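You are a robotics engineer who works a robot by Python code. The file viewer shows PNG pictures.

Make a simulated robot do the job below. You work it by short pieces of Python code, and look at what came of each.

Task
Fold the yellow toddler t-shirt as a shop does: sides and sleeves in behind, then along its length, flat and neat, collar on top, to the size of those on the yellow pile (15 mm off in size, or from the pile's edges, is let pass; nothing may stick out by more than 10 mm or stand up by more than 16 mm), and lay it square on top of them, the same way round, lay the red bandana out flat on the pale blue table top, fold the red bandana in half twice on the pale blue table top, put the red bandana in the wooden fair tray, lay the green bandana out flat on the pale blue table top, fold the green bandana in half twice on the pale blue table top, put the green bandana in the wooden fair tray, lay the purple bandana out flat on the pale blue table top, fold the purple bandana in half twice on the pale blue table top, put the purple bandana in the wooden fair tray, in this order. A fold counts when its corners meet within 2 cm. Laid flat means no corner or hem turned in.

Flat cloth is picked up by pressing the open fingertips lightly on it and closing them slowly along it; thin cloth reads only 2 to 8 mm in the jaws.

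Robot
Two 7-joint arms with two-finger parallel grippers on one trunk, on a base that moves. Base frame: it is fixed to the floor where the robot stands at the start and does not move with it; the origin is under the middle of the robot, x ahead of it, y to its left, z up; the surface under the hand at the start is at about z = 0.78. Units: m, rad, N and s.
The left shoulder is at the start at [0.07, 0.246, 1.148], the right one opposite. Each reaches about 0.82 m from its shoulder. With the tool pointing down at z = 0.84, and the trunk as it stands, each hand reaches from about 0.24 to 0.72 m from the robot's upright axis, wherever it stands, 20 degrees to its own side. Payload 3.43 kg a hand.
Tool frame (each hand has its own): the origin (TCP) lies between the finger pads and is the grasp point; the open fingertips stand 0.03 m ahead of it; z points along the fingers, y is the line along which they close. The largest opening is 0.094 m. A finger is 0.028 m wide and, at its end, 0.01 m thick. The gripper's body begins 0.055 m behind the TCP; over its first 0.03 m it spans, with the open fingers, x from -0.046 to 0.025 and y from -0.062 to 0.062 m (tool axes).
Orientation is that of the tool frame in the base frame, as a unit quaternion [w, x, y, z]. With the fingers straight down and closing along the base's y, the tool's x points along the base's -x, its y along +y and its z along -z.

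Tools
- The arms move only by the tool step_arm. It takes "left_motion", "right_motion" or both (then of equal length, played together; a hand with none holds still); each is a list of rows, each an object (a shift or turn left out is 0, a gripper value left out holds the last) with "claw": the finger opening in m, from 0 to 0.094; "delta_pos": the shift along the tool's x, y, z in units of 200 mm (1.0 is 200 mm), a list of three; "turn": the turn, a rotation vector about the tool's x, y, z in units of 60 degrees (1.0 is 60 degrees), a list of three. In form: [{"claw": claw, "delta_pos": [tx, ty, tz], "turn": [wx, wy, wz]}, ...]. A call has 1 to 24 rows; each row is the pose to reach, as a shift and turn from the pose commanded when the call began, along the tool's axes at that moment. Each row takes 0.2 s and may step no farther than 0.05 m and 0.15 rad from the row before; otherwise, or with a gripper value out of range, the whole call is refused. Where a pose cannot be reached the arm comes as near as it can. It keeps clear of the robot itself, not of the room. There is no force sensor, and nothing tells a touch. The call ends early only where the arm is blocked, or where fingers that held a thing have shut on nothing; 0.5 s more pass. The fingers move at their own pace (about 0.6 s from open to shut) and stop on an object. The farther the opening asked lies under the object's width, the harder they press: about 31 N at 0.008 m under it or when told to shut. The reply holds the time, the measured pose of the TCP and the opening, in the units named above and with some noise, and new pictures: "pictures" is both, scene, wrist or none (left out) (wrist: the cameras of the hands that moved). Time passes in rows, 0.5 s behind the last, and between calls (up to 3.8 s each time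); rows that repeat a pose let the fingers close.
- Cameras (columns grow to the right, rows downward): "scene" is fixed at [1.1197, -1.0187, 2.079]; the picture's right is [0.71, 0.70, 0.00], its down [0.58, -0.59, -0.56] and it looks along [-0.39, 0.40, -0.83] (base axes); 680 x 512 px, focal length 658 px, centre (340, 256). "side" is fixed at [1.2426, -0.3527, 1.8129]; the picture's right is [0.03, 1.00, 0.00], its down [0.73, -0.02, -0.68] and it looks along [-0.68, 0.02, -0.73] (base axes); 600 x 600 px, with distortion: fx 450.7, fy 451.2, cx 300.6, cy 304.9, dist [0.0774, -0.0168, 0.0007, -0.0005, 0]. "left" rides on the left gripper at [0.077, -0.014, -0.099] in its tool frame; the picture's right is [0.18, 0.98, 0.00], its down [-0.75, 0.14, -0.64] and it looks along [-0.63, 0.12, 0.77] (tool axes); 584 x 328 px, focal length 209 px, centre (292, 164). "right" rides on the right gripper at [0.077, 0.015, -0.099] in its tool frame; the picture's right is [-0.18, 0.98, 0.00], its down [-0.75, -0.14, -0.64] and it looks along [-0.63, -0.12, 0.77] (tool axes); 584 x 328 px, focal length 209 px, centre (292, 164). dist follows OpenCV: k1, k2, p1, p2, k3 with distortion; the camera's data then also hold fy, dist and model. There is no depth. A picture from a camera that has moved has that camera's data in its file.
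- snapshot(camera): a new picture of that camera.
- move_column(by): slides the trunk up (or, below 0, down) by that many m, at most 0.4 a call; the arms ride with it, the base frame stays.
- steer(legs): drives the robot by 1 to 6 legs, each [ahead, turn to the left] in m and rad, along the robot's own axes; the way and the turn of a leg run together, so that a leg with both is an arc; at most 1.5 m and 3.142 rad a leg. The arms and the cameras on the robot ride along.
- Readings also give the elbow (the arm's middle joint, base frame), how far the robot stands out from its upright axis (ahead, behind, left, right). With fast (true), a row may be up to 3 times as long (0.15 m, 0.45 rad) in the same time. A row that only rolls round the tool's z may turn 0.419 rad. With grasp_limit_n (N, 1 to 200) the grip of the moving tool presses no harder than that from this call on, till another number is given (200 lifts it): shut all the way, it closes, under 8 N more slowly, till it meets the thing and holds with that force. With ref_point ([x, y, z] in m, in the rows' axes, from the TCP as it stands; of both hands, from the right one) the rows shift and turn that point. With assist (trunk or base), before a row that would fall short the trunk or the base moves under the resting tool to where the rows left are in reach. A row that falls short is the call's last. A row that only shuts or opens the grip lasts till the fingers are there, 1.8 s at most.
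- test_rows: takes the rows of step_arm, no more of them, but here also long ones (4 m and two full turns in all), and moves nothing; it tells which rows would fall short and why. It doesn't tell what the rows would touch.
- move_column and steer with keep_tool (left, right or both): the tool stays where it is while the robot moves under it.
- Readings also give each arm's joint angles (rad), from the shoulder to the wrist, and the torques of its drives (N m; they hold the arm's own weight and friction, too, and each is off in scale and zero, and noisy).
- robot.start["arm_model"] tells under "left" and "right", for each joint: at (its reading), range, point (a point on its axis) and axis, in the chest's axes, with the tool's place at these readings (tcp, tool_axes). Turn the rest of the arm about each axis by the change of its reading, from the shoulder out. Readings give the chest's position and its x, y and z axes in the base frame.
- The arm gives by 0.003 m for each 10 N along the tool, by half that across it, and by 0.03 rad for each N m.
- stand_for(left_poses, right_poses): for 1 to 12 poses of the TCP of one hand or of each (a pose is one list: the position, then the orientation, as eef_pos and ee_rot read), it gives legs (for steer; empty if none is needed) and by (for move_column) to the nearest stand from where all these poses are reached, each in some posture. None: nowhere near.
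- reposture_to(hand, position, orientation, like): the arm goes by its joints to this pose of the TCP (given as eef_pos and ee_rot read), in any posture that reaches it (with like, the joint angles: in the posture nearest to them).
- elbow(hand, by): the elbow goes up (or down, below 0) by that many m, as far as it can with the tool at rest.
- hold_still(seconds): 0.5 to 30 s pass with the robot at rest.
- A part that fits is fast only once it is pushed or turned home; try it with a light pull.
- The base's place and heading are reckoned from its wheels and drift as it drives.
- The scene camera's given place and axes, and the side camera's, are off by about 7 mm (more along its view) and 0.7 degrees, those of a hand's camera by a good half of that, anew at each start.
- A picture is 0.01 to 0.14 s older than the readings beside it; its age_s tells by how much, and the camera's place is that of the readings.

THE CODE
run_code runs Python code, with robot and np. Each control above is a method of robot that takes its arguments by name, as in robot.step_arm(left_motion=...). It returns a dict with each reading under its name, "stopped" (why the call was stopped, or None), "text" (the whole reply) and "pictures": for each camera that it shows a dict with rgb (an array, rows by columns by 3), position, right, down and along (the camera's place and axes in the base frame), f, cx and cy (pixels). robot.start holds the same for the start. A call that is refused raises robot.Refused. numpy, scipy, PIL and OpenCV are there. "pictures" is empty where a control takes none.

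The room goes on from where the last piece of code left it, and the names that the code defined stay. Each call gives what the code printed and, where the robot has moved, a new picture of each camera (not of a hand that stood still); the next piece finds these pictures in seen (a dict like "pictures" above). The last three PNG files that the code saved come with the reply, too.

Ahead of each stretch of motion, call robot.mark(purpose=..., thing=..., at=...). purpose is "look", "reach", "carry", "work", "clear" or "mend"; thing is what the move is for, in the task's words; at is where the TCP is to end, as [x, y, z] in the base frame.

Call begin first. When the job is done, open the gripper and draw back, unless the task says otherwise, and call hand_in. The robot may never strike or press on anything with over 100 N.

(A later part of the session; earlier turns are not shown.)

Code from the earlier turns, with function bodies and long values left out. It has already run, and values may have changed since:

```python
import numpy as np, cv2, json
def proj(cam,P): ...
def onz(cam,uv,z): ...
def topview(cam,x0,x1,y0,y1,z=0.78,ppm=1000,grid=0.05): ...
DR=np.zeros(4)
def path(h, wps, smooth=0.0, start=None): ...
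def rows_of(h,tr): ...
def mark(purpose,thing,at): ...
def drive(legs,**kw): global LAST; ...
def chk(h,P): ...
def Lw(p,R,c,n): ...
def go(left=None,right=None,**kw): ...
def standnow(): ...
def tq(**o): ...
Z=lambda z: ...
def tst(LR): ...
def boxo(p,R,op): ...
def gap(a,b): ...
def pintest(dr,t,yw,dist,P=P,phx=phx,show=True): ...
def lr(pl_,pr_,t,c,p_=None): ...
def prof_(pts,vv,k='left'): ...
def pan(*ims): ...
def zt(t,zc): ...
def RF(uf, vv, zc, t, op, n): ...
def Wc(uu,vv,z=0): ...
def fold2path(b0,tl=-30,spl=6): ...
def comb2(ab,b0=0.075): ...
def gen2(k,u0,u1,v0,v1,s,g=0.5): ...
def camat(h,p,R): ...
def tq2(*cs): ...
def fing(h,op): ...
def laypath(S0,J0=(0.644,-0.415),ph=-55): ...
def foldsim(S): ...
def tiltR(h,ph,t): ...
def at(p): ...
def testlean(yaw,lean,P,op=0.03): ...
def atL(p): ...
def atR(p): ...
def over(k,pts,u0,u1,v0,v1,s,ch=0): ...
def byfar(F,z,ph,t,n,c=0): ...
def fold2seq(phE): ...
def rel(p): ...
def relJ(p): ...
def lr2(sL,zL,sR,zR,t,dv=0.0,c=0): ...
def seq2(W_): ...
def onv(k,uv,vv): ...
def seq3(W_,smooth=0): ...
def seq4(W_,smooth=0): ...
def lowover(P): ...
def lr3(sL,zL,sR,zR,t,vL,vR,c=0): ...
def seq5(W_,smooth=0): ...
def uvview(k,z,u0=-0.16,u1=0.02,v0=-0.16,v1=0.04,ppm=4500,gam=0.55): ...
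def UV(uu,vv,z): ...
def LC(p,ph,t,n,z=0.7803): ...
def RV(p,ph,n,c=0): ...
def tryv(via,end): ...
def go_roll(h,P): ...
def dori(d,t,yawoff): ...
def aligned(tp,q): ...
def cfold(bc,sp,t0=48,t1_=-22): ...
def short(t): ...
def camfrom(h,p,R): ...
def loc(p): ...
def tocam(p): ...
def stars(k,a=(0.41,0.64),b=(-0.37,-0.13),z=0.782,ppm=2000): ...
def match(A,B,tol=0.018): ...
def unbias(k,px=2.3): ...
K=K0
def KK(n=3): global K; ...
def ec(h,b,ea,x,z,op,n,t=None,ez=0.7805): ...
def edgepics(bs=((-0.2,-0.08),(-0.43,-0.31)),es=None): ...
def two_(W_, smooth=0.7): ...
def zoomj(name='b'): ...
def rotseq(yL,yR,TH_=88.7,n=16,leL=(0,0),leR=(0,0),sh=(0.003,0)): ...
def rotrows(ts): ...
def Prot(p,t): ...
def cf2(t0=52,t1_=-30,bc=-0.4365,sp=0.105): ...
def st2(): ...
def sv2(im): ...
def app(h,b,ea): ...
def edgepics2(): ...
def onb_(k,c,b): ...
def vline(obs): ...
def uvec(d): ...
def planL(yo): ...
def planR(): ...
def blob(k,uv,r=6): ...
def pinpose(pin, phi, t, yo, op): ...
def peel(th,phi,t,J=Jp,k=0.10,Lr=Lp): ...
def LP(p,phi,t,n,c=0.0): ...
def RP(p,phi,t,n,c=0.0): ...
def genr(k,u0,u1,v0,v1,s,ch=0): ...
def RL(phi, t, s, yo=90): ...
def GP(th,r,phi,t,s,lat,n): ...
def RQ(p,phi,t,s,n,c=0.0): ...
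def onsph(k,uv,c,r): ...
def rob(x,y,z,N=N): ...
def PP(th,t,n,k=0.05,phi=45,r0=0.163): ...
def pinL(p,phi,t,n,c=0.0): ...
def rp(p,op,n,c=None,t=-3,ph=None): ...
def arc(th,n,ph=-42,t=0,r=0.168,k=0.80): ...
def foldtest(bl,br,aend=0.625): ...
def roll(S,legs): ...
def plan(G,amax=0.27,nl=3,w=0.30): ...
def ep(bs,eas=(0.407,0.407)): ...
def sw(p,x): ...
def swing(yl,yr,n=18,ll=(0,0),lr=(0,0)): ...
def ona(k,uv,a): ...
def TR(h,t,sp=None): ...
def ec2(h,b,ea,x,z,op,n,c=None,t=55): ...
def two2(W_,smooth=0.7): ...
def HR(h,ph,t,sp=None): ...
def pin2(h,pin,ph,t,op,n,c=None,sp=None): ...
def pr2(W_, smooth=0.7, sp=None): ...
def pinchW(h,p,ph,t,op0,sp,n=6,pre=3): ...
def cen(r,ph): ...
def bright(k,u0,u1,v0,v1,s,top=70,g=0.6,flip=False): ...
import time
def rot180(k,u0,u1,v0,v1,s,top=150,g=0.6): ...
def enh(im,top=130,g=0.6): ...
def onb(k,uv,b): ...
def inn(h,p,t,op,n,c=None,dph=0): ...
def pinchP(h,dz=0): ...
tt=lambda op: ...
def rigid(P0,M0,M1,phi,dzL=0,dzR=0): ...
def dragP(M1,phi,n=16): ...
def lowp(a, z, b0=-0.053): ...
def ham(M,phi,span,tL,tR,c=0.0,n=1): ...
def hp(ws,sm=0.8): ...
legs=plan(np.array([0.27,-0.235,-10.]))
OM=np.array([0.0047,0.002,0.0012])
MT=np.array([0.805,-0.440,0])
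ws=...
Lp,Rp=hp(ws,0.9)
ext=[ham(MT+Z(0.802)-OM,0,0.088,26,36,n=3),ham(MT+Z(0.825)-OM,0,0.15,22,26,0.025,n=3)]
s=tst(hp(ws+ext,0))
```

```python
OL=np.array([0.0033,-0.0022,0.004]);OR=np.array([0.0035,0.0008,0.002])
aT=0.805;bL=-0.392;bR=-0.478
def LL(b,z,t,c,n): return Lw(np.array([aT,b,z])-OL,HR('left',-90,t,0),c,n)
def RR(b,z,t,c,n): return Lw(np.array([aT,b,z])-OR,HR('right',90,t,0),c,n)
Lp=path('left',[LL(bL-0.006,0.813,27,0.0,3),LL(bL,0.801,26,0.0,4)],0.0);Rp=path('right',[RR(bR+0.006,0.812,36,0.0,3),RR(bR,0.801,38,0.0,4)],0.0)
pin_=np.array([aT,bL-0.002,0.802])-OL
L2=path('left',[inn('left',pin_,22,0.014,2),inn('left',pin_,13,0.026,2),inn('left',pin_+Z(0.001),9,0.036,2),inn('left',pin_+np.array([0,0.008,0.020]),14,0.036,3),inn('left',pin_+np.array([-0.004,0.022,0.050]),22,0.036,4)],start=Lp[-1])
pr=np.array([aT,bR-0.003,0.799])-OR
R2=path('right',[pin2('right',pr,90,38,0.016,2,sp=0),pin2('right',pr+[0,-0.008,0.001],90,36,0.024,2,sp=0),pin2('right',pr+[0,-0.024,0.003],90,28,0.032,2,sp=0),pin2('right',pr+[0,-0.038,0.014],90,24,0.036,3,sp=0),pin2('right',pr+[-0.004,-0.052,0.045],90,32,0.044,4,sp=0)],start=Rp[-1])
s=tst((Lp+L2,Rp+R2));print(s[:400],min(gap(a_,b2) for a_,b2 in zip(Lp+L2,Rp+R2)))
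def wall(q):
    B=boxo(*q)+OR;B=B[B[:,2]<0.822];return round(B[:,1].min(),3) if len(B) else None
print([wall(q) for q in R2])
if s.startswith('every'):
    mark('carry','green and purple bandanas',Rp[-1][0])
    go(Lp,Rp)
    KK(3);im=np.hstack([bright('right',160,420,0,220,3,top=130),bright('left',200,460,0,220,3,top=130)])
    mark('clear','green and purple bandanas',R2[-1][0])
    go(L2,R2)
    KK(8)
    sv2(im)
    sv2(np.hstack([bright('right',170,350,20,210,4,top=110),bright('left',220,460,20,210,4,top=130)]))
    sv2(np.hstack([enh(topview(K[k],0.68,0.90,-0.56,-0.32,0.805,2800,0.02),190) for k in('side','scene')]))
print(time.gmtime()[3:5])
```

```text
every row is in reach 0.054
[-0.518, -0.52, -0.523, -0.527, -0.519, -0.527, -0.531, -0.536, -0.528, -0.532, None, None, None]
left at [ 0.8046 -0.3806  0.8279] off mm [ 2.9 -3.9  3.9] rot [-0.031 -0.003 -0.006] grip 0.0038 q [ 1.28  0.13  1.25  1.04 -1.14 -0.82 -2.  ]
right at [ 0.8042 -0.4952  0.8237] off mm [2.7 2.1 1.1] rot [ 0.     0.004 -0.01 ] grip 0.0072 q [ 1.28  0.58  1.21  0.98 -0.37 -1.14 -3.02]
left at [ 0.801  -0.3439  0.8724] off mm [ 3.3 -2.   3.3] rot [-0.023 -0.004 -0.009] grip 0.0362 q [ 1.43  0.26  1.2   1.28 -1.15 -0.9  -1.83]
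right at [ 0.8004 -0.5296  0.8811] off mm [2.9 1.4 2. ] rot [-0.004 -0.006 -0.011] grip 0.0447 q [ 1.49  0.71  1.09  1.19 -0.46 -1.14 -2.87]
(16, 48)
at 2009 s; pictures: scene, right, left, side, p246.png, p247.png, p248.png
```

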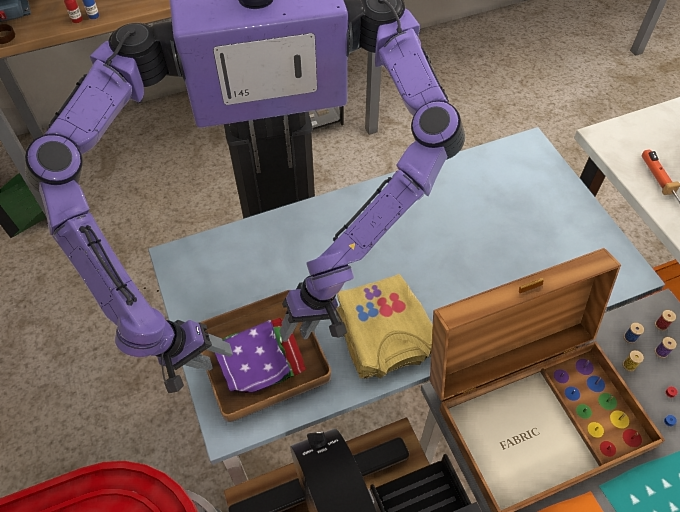

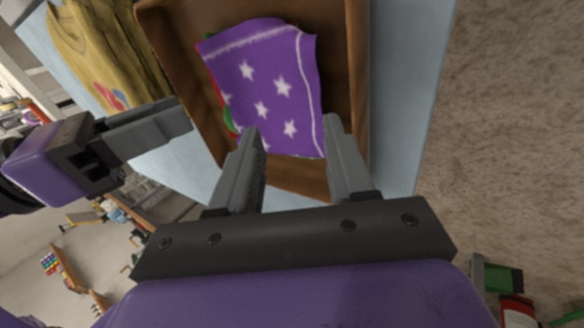

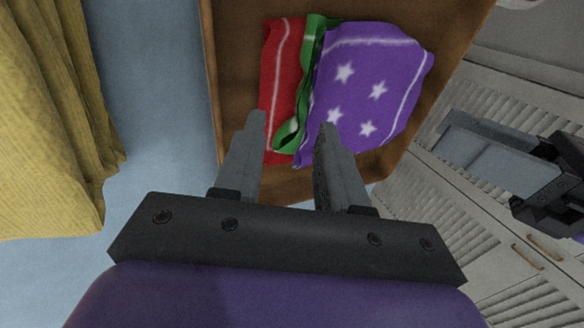

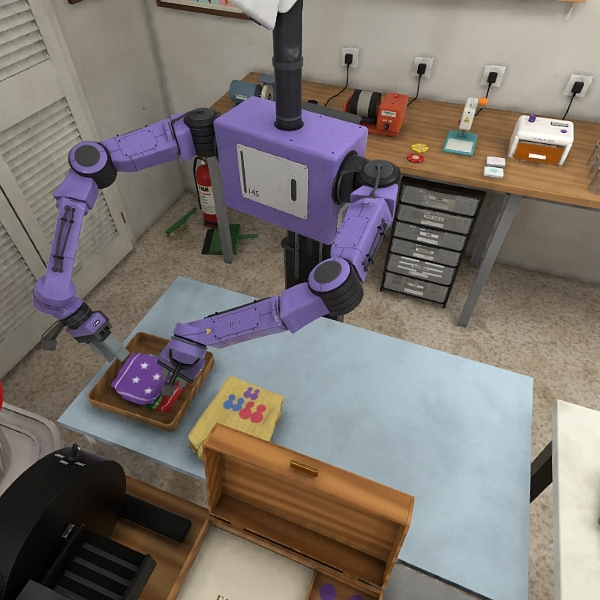

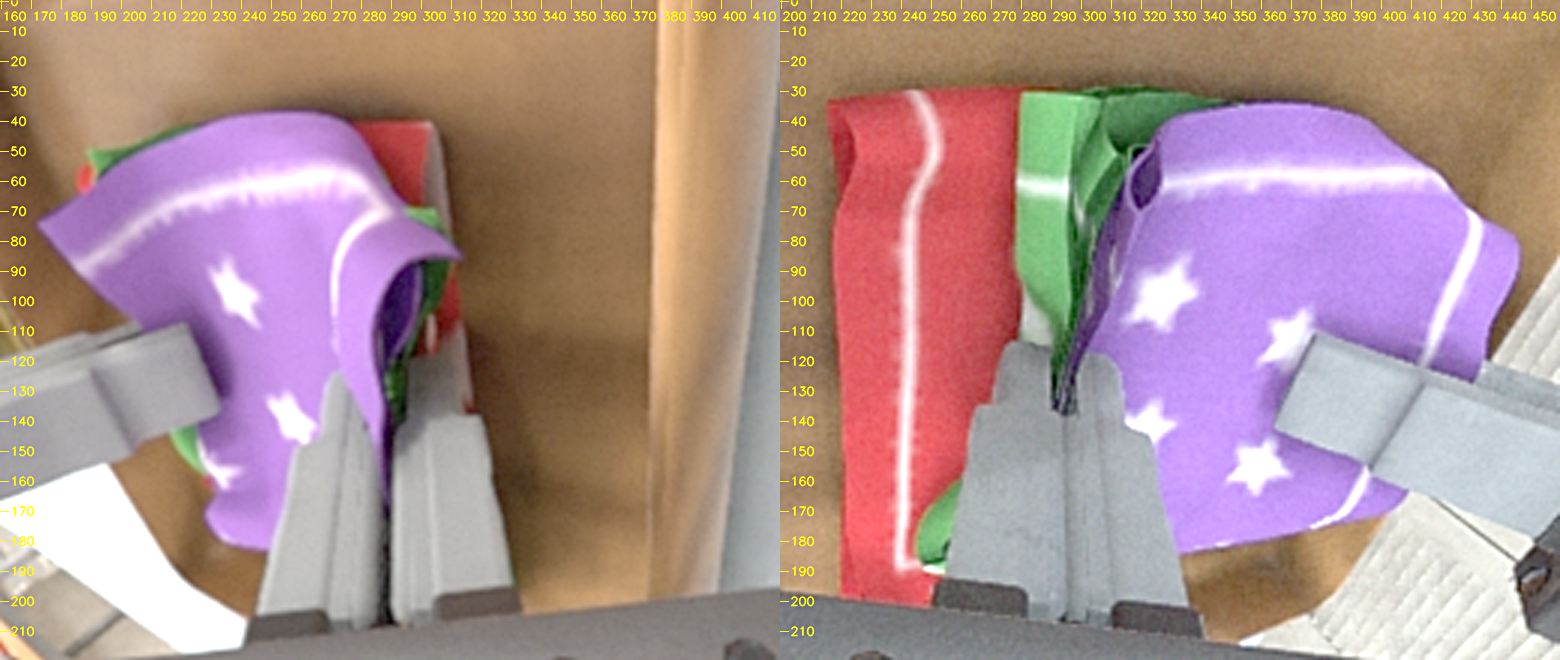

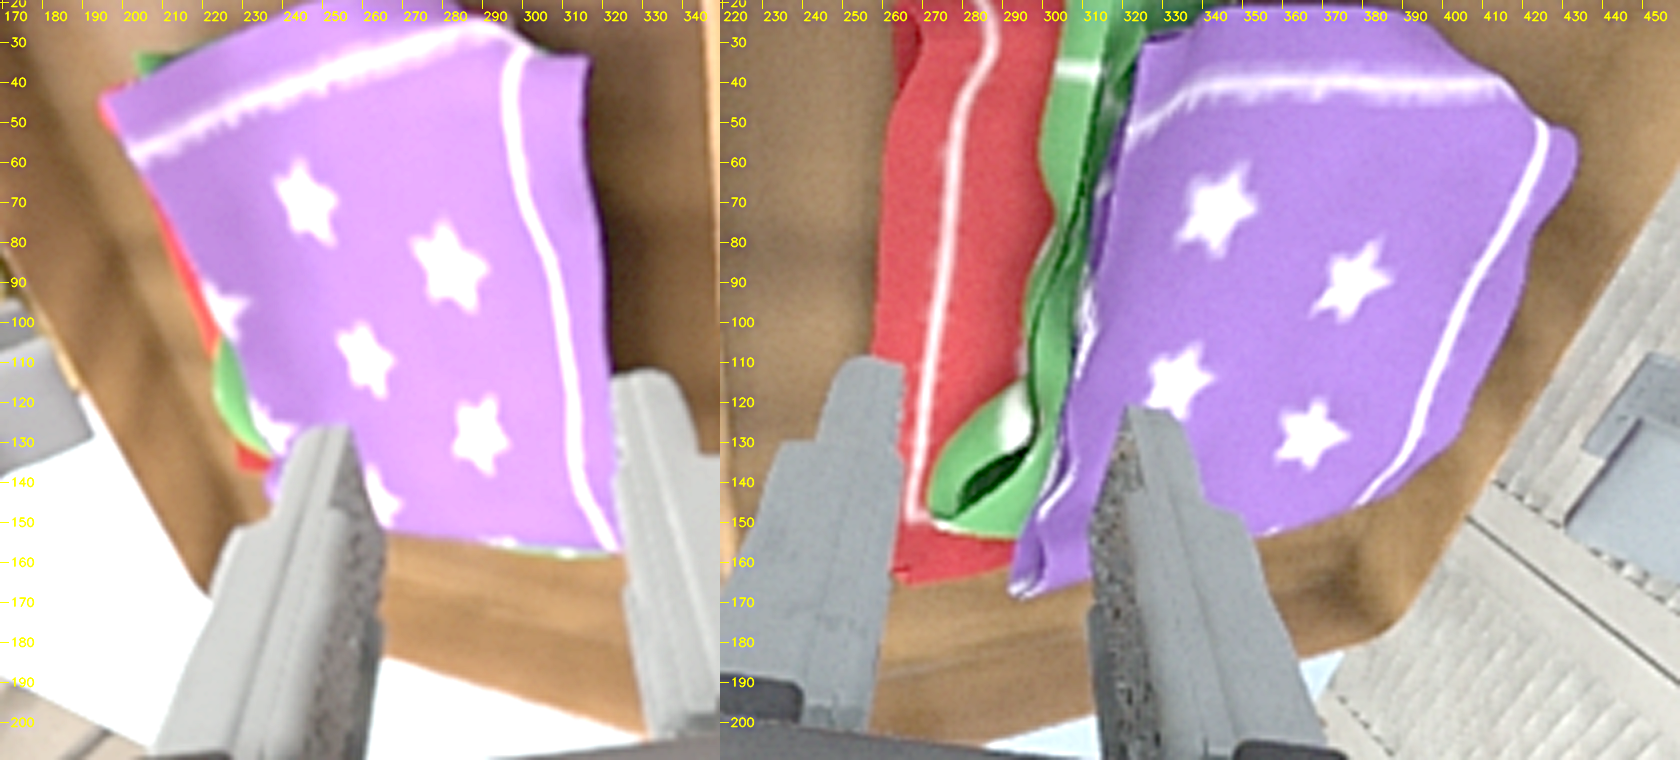

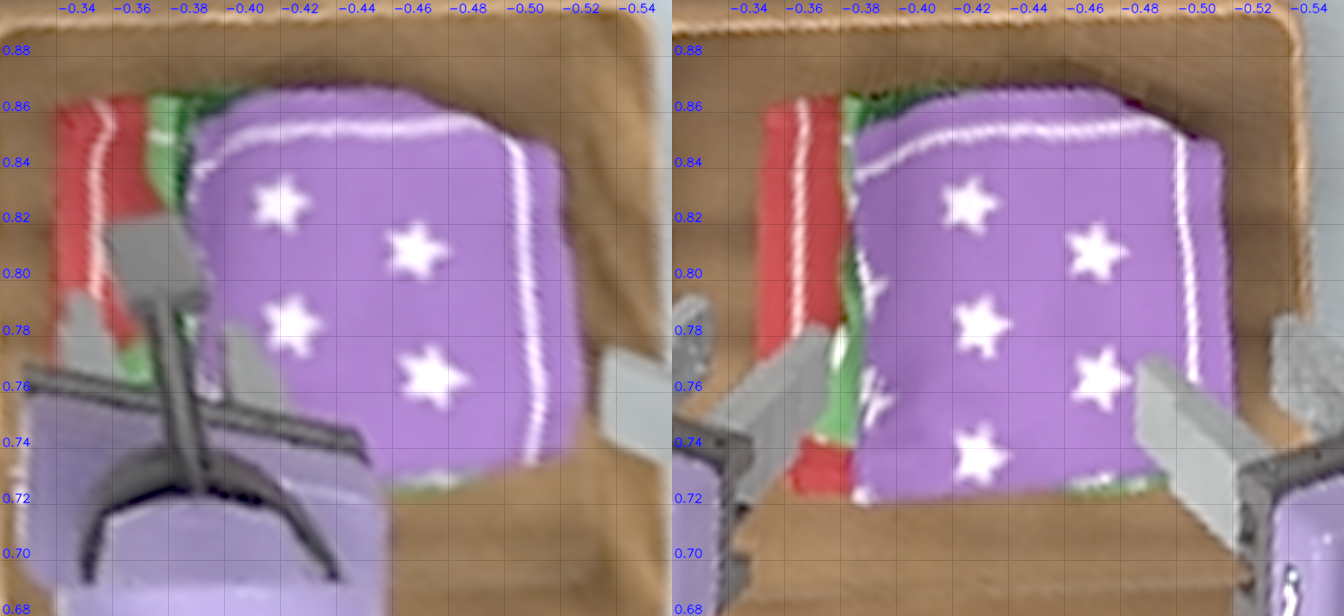

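```python
Rp=path('right',[Lw(np.array([0.792,-0.535,0.850]),HR('right',68,55,0),0.06,6)],0.5)
Lp=path('left',[Lw(np.array([0.690,-0.335,0.850]),HR('left',-80,28,0),0.06,6)],0.5)
s=tst((Lp,Rp));print(s[:400],chk('right',Rp),boxo(*Rp[-1])[:,2].min())
if s.startswith('every'):
    mark('look','green and purple bandanas',Rp[-1][0])
    go(Lp,Rp)
    KK(12)
    c=proj(K['right'],np.array([0.845,-0.508,0.80]));print(c,K['right']['position']);u0,v0=int(c[0]),int(c[1])
    sv2(np.hstack([bright('right',u0-35,u0+45,v0-35,v0+55,9,top=90),bright('right',u0-35,u0+45,v0-35,v0+55,9,top=35)]))
    c=proj(K['left'],np.array([0.725,-0.355,0.788]));print(c);u0,v0=int(c[0]),int(c[1])
    sv2(bright('left',u0-35,u0+45,v0-35,v0+30,12,top=110))
```

```text
every row is in reach [0.005 0.092] 0.8172339182284403
left at [ 0.6913 -0.3219  0.8792] off mm [ 3.7 -0.8  2.7] rot [-0.018 -0.004 -0.015] grip 0.0603 q [ 1.53  0.44  1.04  1.85 -1.79 -0.66 -1.06]
right at [ 0.7857 -0.5567  0.8693] off mm [3.  1.1 2.1] rot [-0.001  0.002 -0.012] grip 0.0606 q [ 1.02  0.96  1.61  1.26 -0.34 -0.98 -3.01]
[305.82492628  55.7904189 ] [ 0.82300158 -0.67084042  0.91313022]
[286.12514171  63.53630438]
at 2011 s; pictures: scene, right, left, side, p249.png, p250.png
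```

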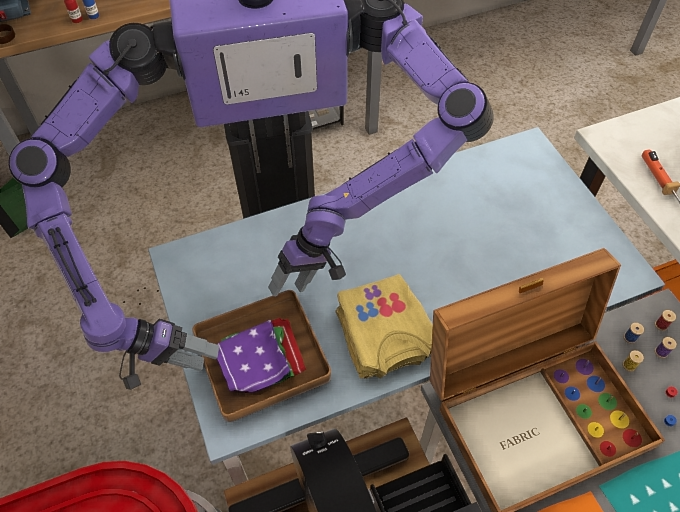

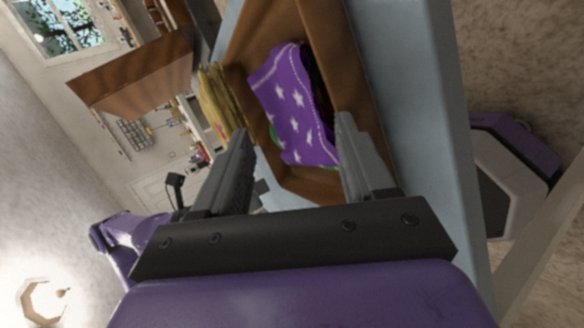

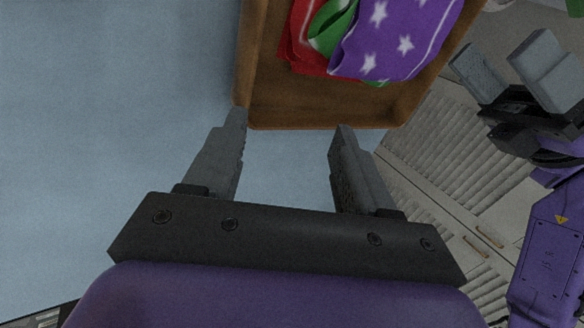

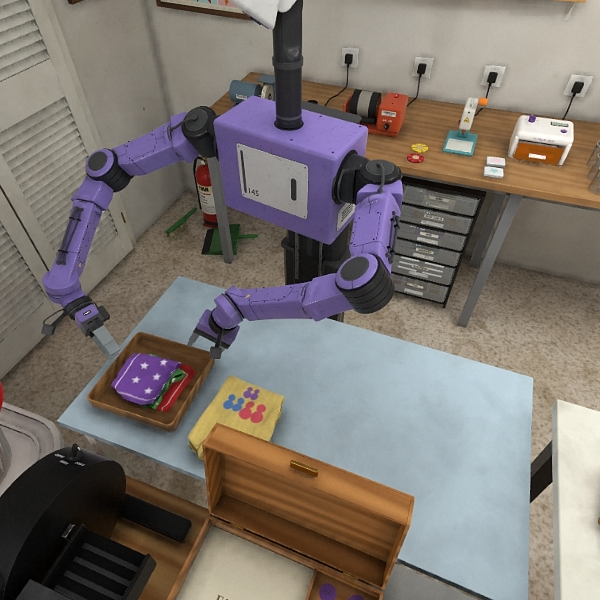

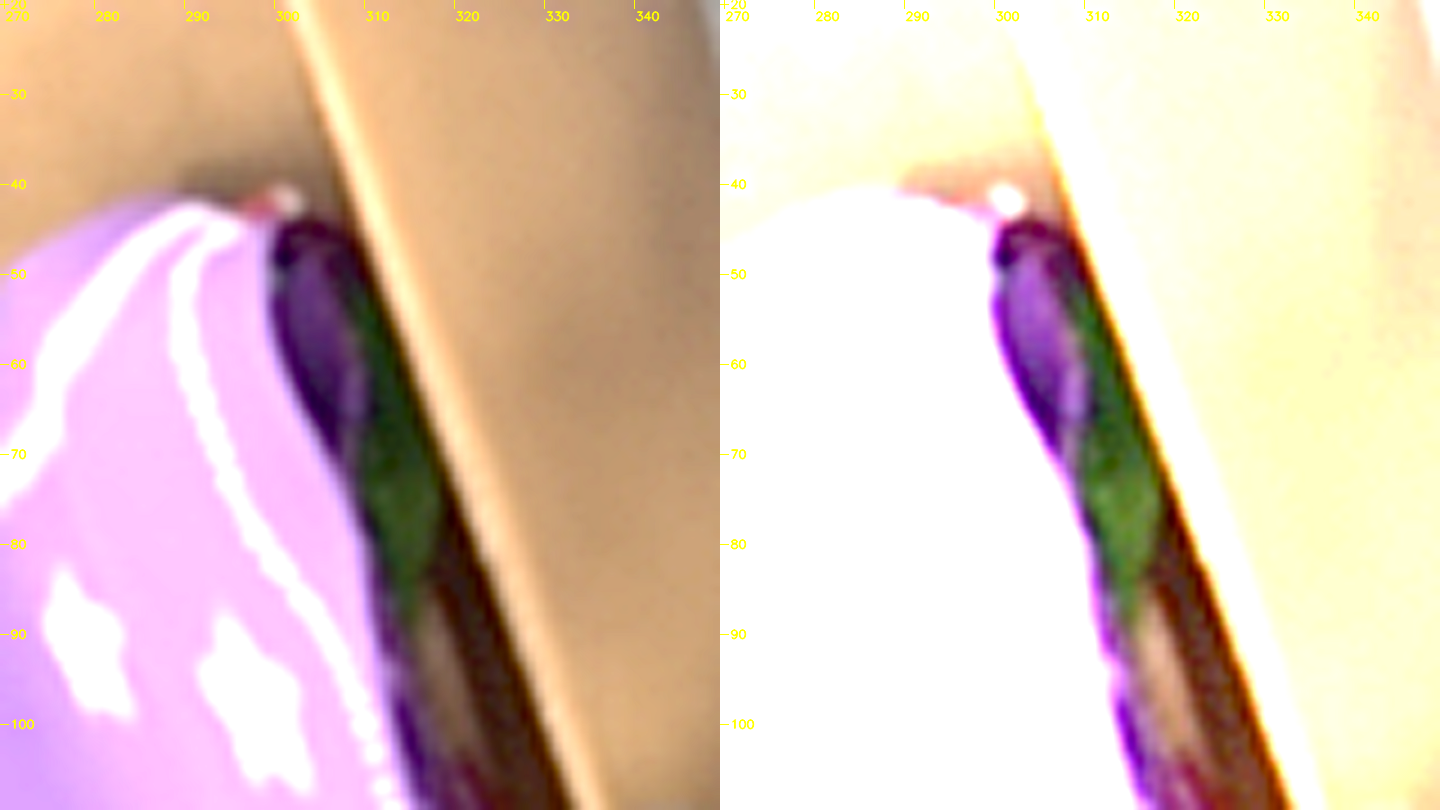

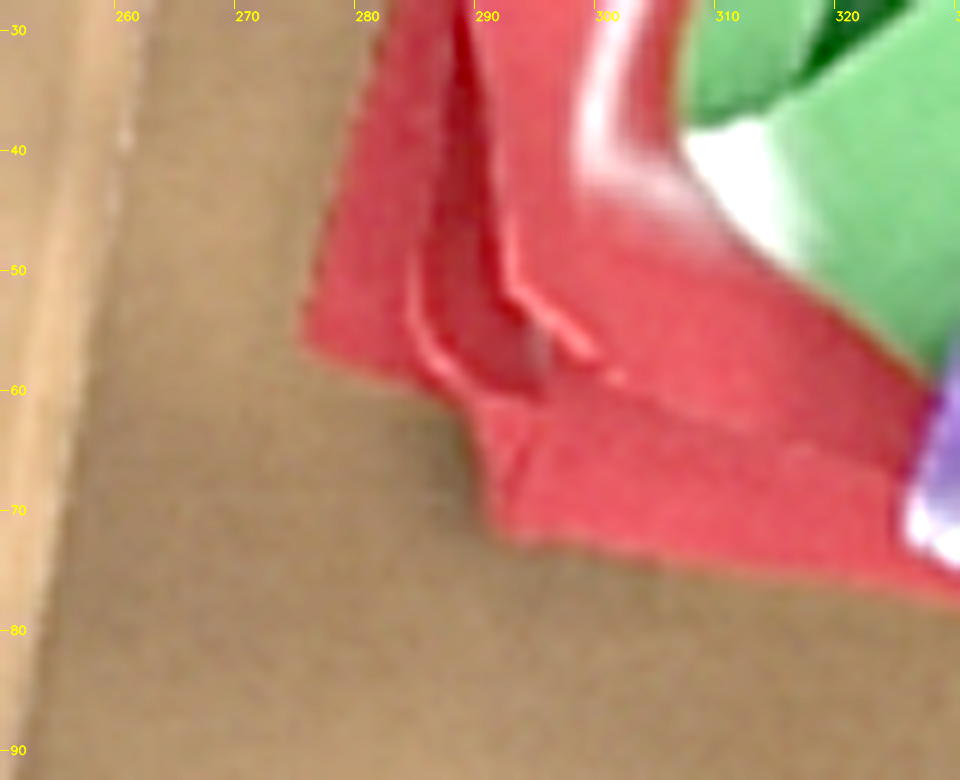

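```python
for nm,bs,pts in(('P1 hem',(-0.513,),[(300,47),(300,55),(308,72),(313,95)]),('P1 curl',(-0.513,-0.508),[(303,44),(308,47)]),('inner purple',(-0.508,-0.500),[(303.5,48),(307,55),(309,63),(308,70)]),('green',(-0.505,-0.498),[(308,50),(312,60),(318,76),(314,88)])):
    for b in bs:print(nm,b,[onb('right',p,b)[[0,2]].tolist() for p in pts])
for nm,zs,uv in(('red bottom',(0.784,),(275.5,56)),('ear tip',(0.789,0.793,0.797),(295.5,61)),('ear fold',(0.786,),(292,72)),('top tip',(0.792,0.796,0.80),(292.5,51))):
    print(nm,[np.round(onz(K['left'],np.array(uv,float),z),4).tolist() for z in zs])
print(K['left']['position'])
sv2(np.hstack([enh(topview(K[k],0.68,0.90,-0.56,-0.32,0.805,2800,0.02),190) for k in('side','scene')]))
sv2(bright('right',270,350,30,175,7,top=45))
sv2(bright('left',260,480,0,110,6,top=110))
```

```text
P1 hem -0.513 [[0.8519, 0.806], [0.8464, 0.8085], [0.8322, 0.8067], [0.8136, 0.8098]]
P1 curl -0.513 [[0.8532, 0.8023], [0.8499, 0.7986]]
P1 curl -0.508 [[0.8542, 0.7988], [0.8508, 0.795]]
inner purple -0.508 [[0.8512, 0.7996], [0.8453, 0.7986], [0.8388, 0.7994], [0.8339, 0.8027]]
inner purple -0.5 [[0.8526, 0.794], [0.8464, 0.793], [0.8396, 0.7938], [0.8345, 0.7973]]
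green -0.505 [[0.8491, 0.7938], [0.8405, 0.7933], [0.8264, 0.7928], [0.8183, 0.801]]
green -0.498 [[0.8502, 0.7888], [0.8413, 0.7882], [0.8265, 0.7877], [0.8181, 0.7963]]
red bottom [[0.7279, -0.3453, 0.784]]
ear tip [[0.7291, -0.3628, 0.789], [0.7298, -0.3602, 0.793], [0.7304, -0.3575, 0.797]]
ear fold [[0.7189, -0.3648, 0.786]]
top tip [[0.7363, -0.3551, 0.792], [0.7368, -0.3525, 0.796], [0.7374, -0.35, 0.8]]
[ 0.75727026 -0.25029027  0.95863195]
at 2011 s; pictures: p251.png, p252.png, p253.png
```

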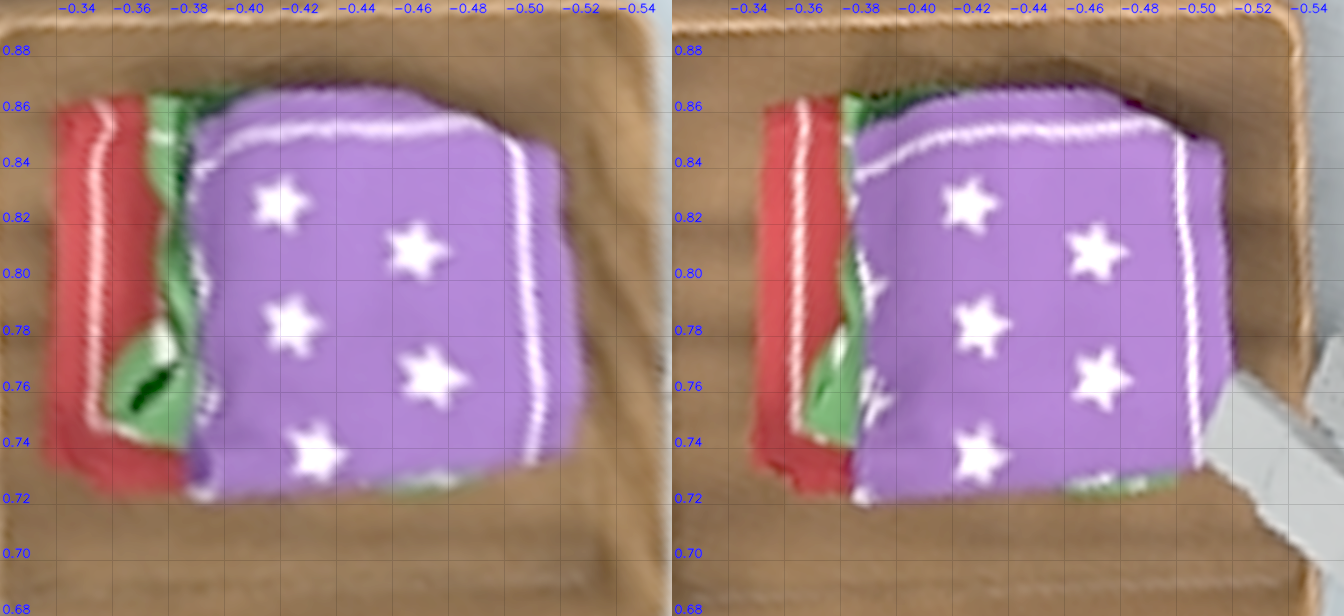

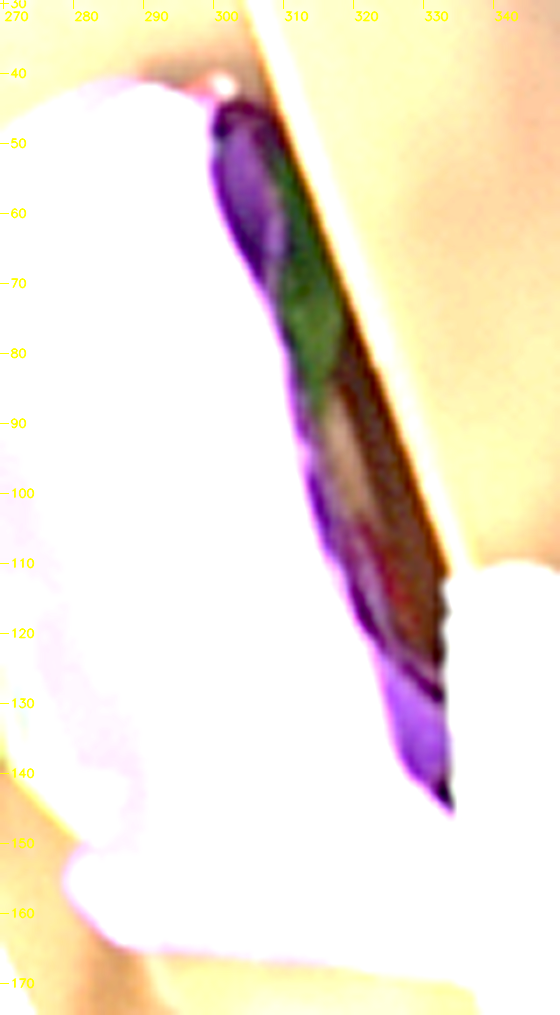

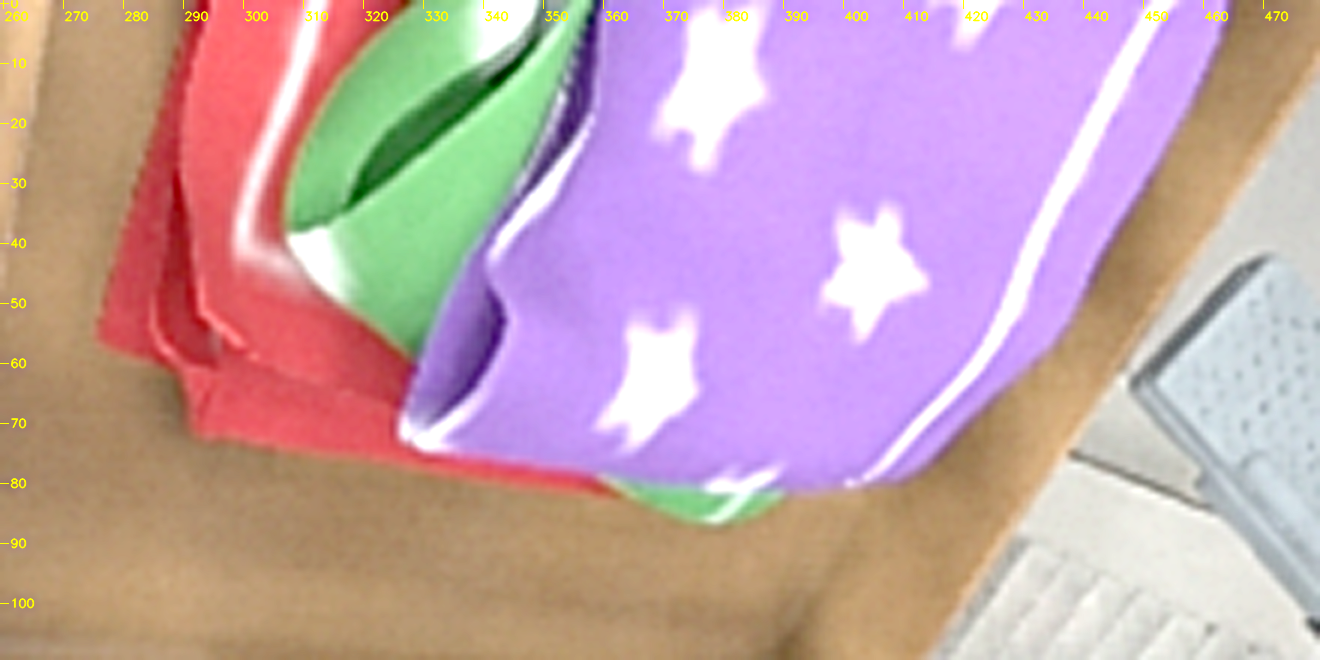

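```python
Kprev=K['right']
Rp=path('right',[Lw(np.array([0.812,-0.522,0.868]),HR('right',74,50,0),0.07,4)],0.5)
s=robot.test_rows(right_motion=rows_of('right',Rp))['text'];print(s[:300])
if s.startswith('every'):
    mark('clear','green and purple bandanas',Rp[-1][0])
    go(None,Rp)
    KK(16)
    c=proj(K['right'],np.array([0.848,-0.505,0.797]));print(c,K['right']['position']);u0,v0=int(c[0]),int(c[1])
    sv2(np.hstack([bright('right',u0-30,u0+30,v0-25,v0+50,12,top=90),bright('right',u0-30,u0+30,v0-25,v0+50,12,top=35)]))
    for k in('side','scene'): print(k,proj(K[k],np.array([0.852,-0.503,0.797])))
    c=proj(K['side'],np.array([0.852,-0.503,0.797]));c2=proj(K['scene'],np.array([0.852,-0.503,0.797]))
    sv2(np.hstack([bright('side',int(c[0])-15,int(c[0])+25,int(c[1])-20,int(c[1])+15,18,top=130),bright('scene',int(c2[0])-15,int(c2[0])+25,int(c2[1])-20,int(c2[1])+15,18,top=130)]))
print(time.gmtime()[3:5])
```

```text
every row is in reach
right at [ 0.8092 -0.5428  0.8899] off mm [3.5 1.3 2.6] rot [-0.005  0.001 -0.008] grip 0.0705 q [ 1.16  0.86  1.55  1.18 -0.42 -1.1  -2.88]
[332.96099417  62.79183792] [ 0.85958004 -0.64835109  0.94208793]
side [115.30787985 390.54687851]
scene [236.92413351 391.98777317]
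(16, 50)
at 2012 s; pictures: scene, right, side, p254.png, p255.png
```

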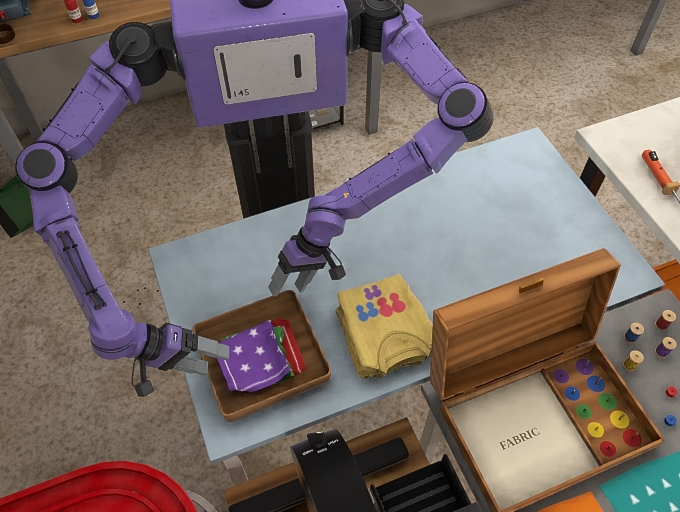

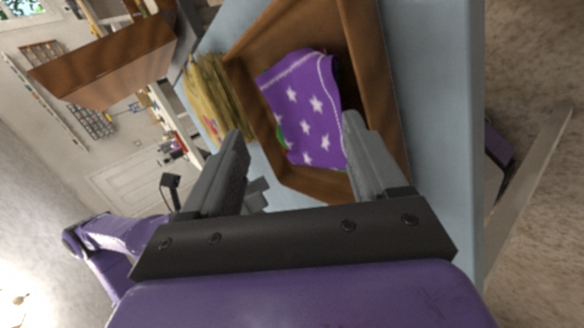

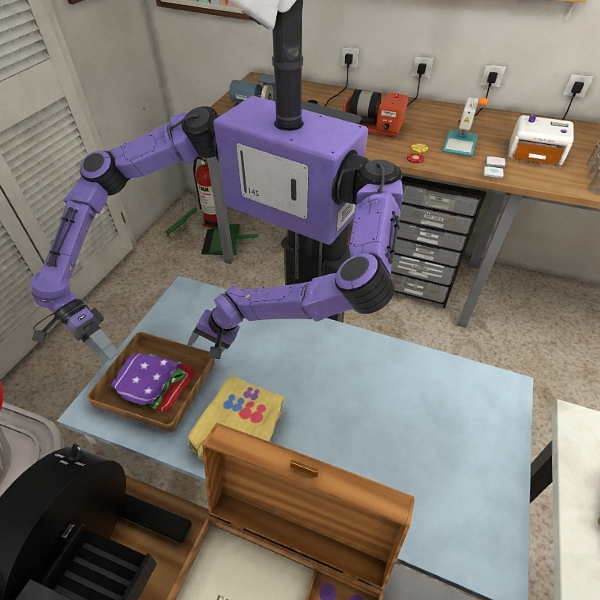

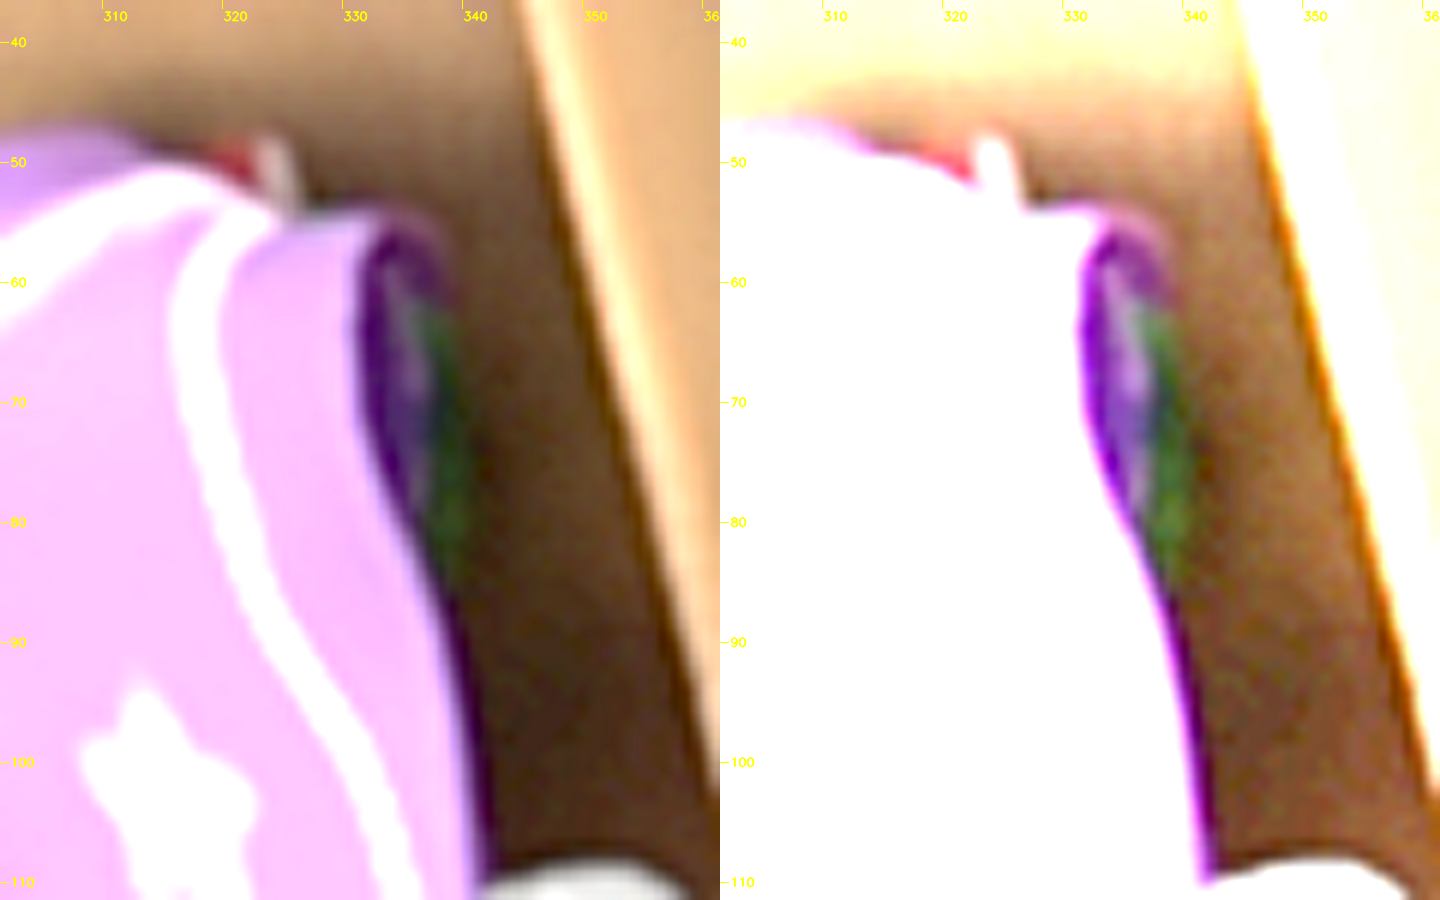

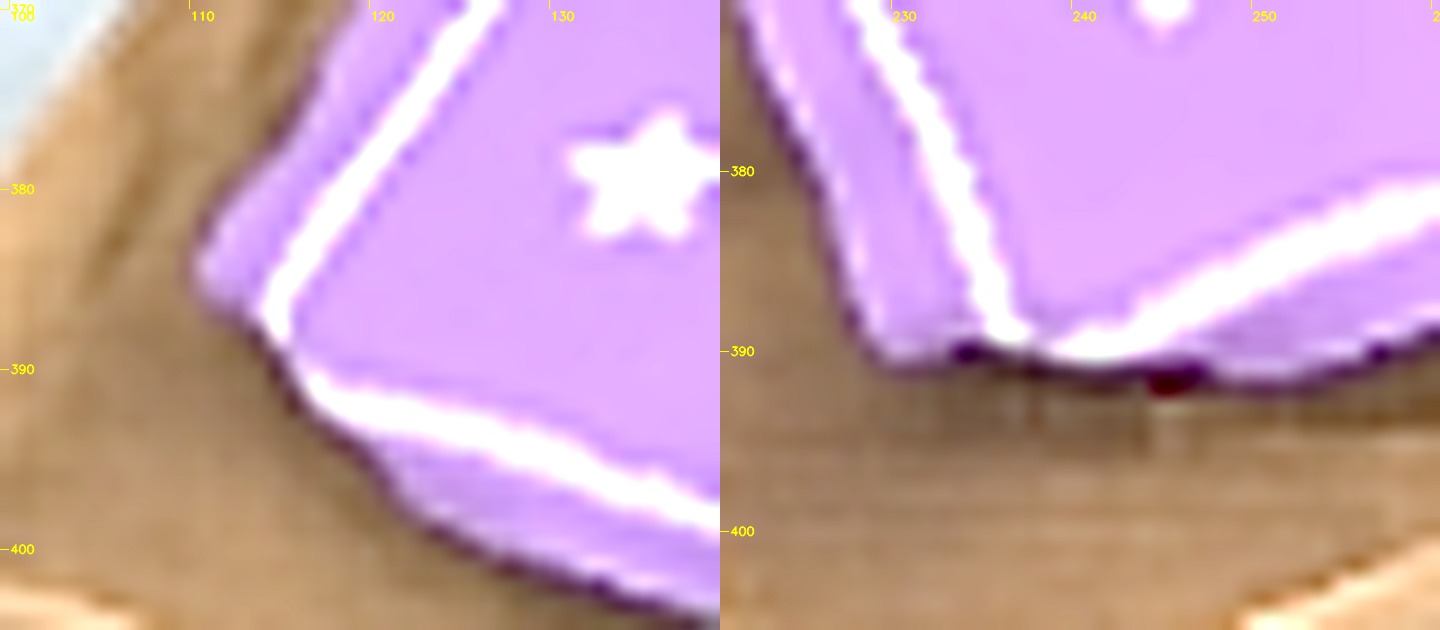

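```python
K['prev']=Kprev
for nm,a_,b2 in(('P1 curl front',(302,44.5),(333.5,55)),('P1 hem top',(299.8,53),(331,64)),('P1 tip?',(309,49),(339,61)),('inner tip',(303.5,48),(334,58.5)),('inner hem',(309,63),(337,73)),('green tip',(308,50),(337,62)),('green edge',(318,76),(341,80)),('red corner',(301,40),(324,48))):
    print(nm,tq(prev=a_,right=b2))
del K['prev']
for nm,s_,c_ in(('star1',(135.5,379.5),None),):pass
print('star', tq(side=(135.5,379.5),right=(315.5,103)))
sv2(np.hstack([topview(K[k],0.66,0.98,-0.58,0.0,0.83,1200,0.05) for k in('side','scene')]))
```

```text
P1 curl front (array([ 0.8535, -0.5131,  0.803 ]), [0.5, 0.5])
P1 hem top (array([ 0.8482, -0.5126,  0.8075]), [0.4, 0.4])
P1 tip? (array([ 0.8481, -0.5143,  0.7993]), [0.0, 0.0])
inner tip (array([ 0.8509, -0.5116,  0.8018]), [0.4, 0.4])
inner hem (array([ 0.8391, -0.5086,  0.7995]), [0.4, 0.4])
green tip (array([ 0.8479, -0.5116,  0.7988]), [0.2, 0.2])
green edge (array([ 0.8282, -0.4938,  0.783 ]), [2.1, 2.1])
red corner (array([ 0.8618, -0.4869,  0.7848]), [0.2, 0.2])
star (array([ 0.8129, -0.471 ,  0.803 ]), [3.7, 3.7])
at 2012 s; pictures: p256.png
```

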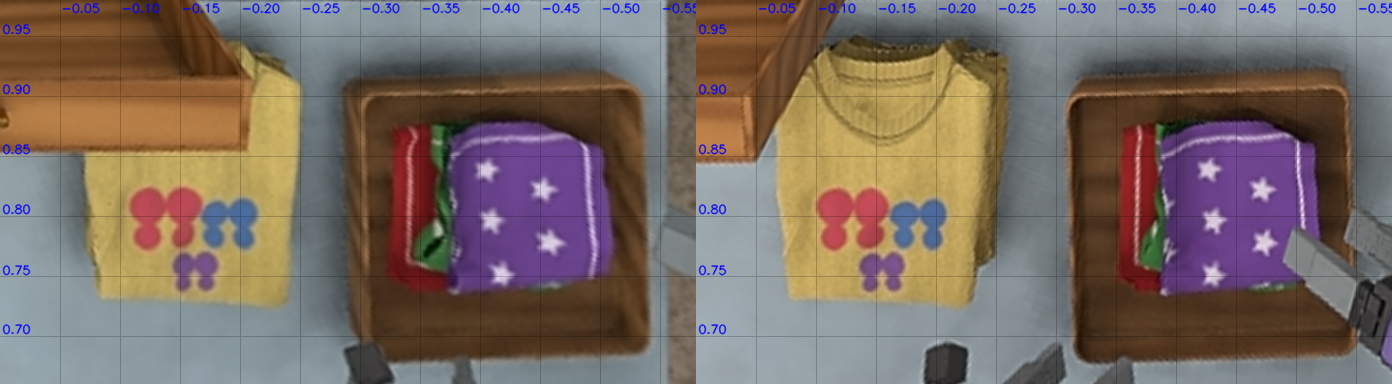

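```python
Rp=path('right',[Lw(np.array([0.76,-0.535,0.895]),HR('right',68,44,0),0.08,3),Lw(np.array([0.63,-0.55,0.92]),HR('right',55,32,0),0.09,5)],0.7)
Lp=path('left',[Lw(np.array([0.665,-0.30,0.885]),HR('left',-76,27,0),0.075,3),Lw(np.array([0.60,-0.22,0.915]),HR('left',-65,25,0),0.09,5)],0.7)
s=tst((Lp,Rp));print(s[:300])
if s.startswith('every'):
    mark('clear','wooden fair tray',Rp[-1][0])
    go(Lp,Rp)
    robot.hold_still(seconds=1.0)
    KK(6)
    sv2(np.hstack([topview(K[k],0.66,0.98,-0.58,0.0,0.81,1200,0.05) for k in('side','scene')]))
```

```text
every row is in reach
left at [ 0.5996 -0.2063  0.9421] off mm [ 5.   2.2 -0.1] rot [-0.024 -0.005 -0.013] grip 0.0902 q [ 1.68  0.89  0.96  2.48 -2.05 -1.   -0.46]
right at [ 0.6241 -0.5594  0.9478] off mm [3.2 3.6 2.4] rot [-0.001  0.004 -0.011] grip 0.0905 q [ 1.46  1.59  1.25  2.23 -1.29 -0.87 -1.94]
at 2017 s; pictures: scene, right, left, side, p257.png
```

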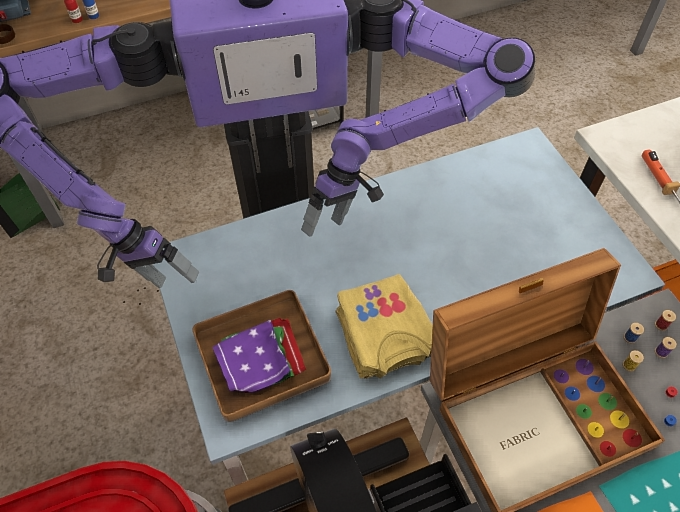

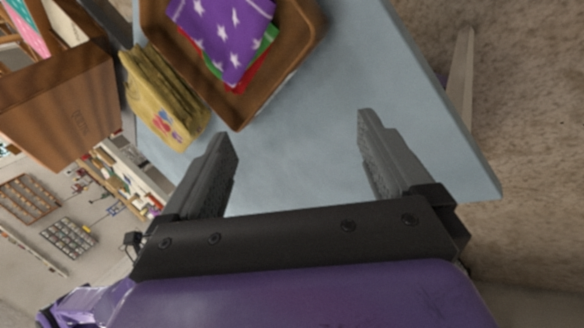

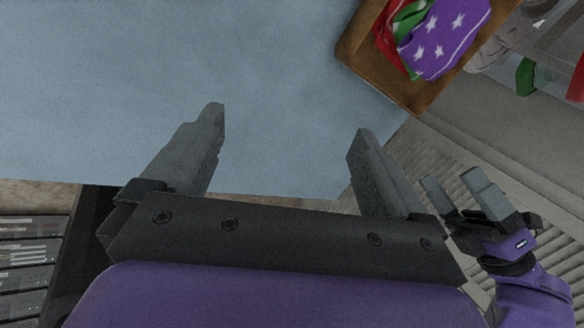

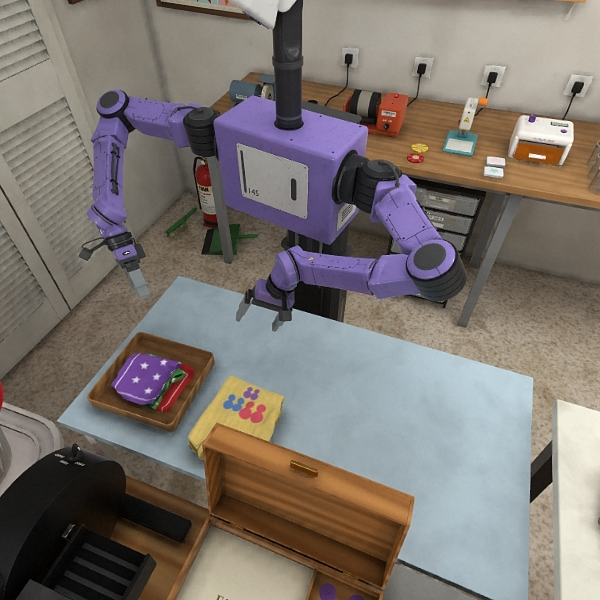

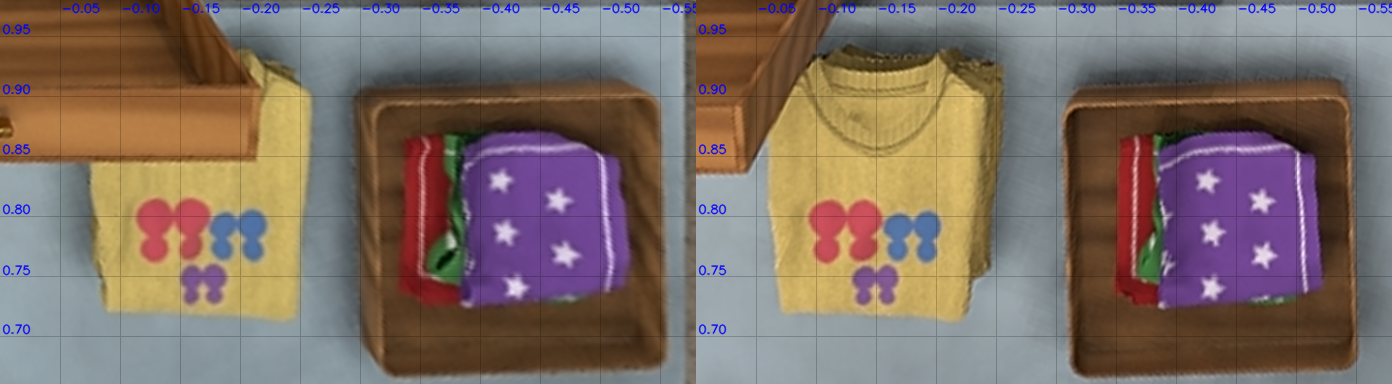

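Request:
hand_in()

```text
Handed in.
```

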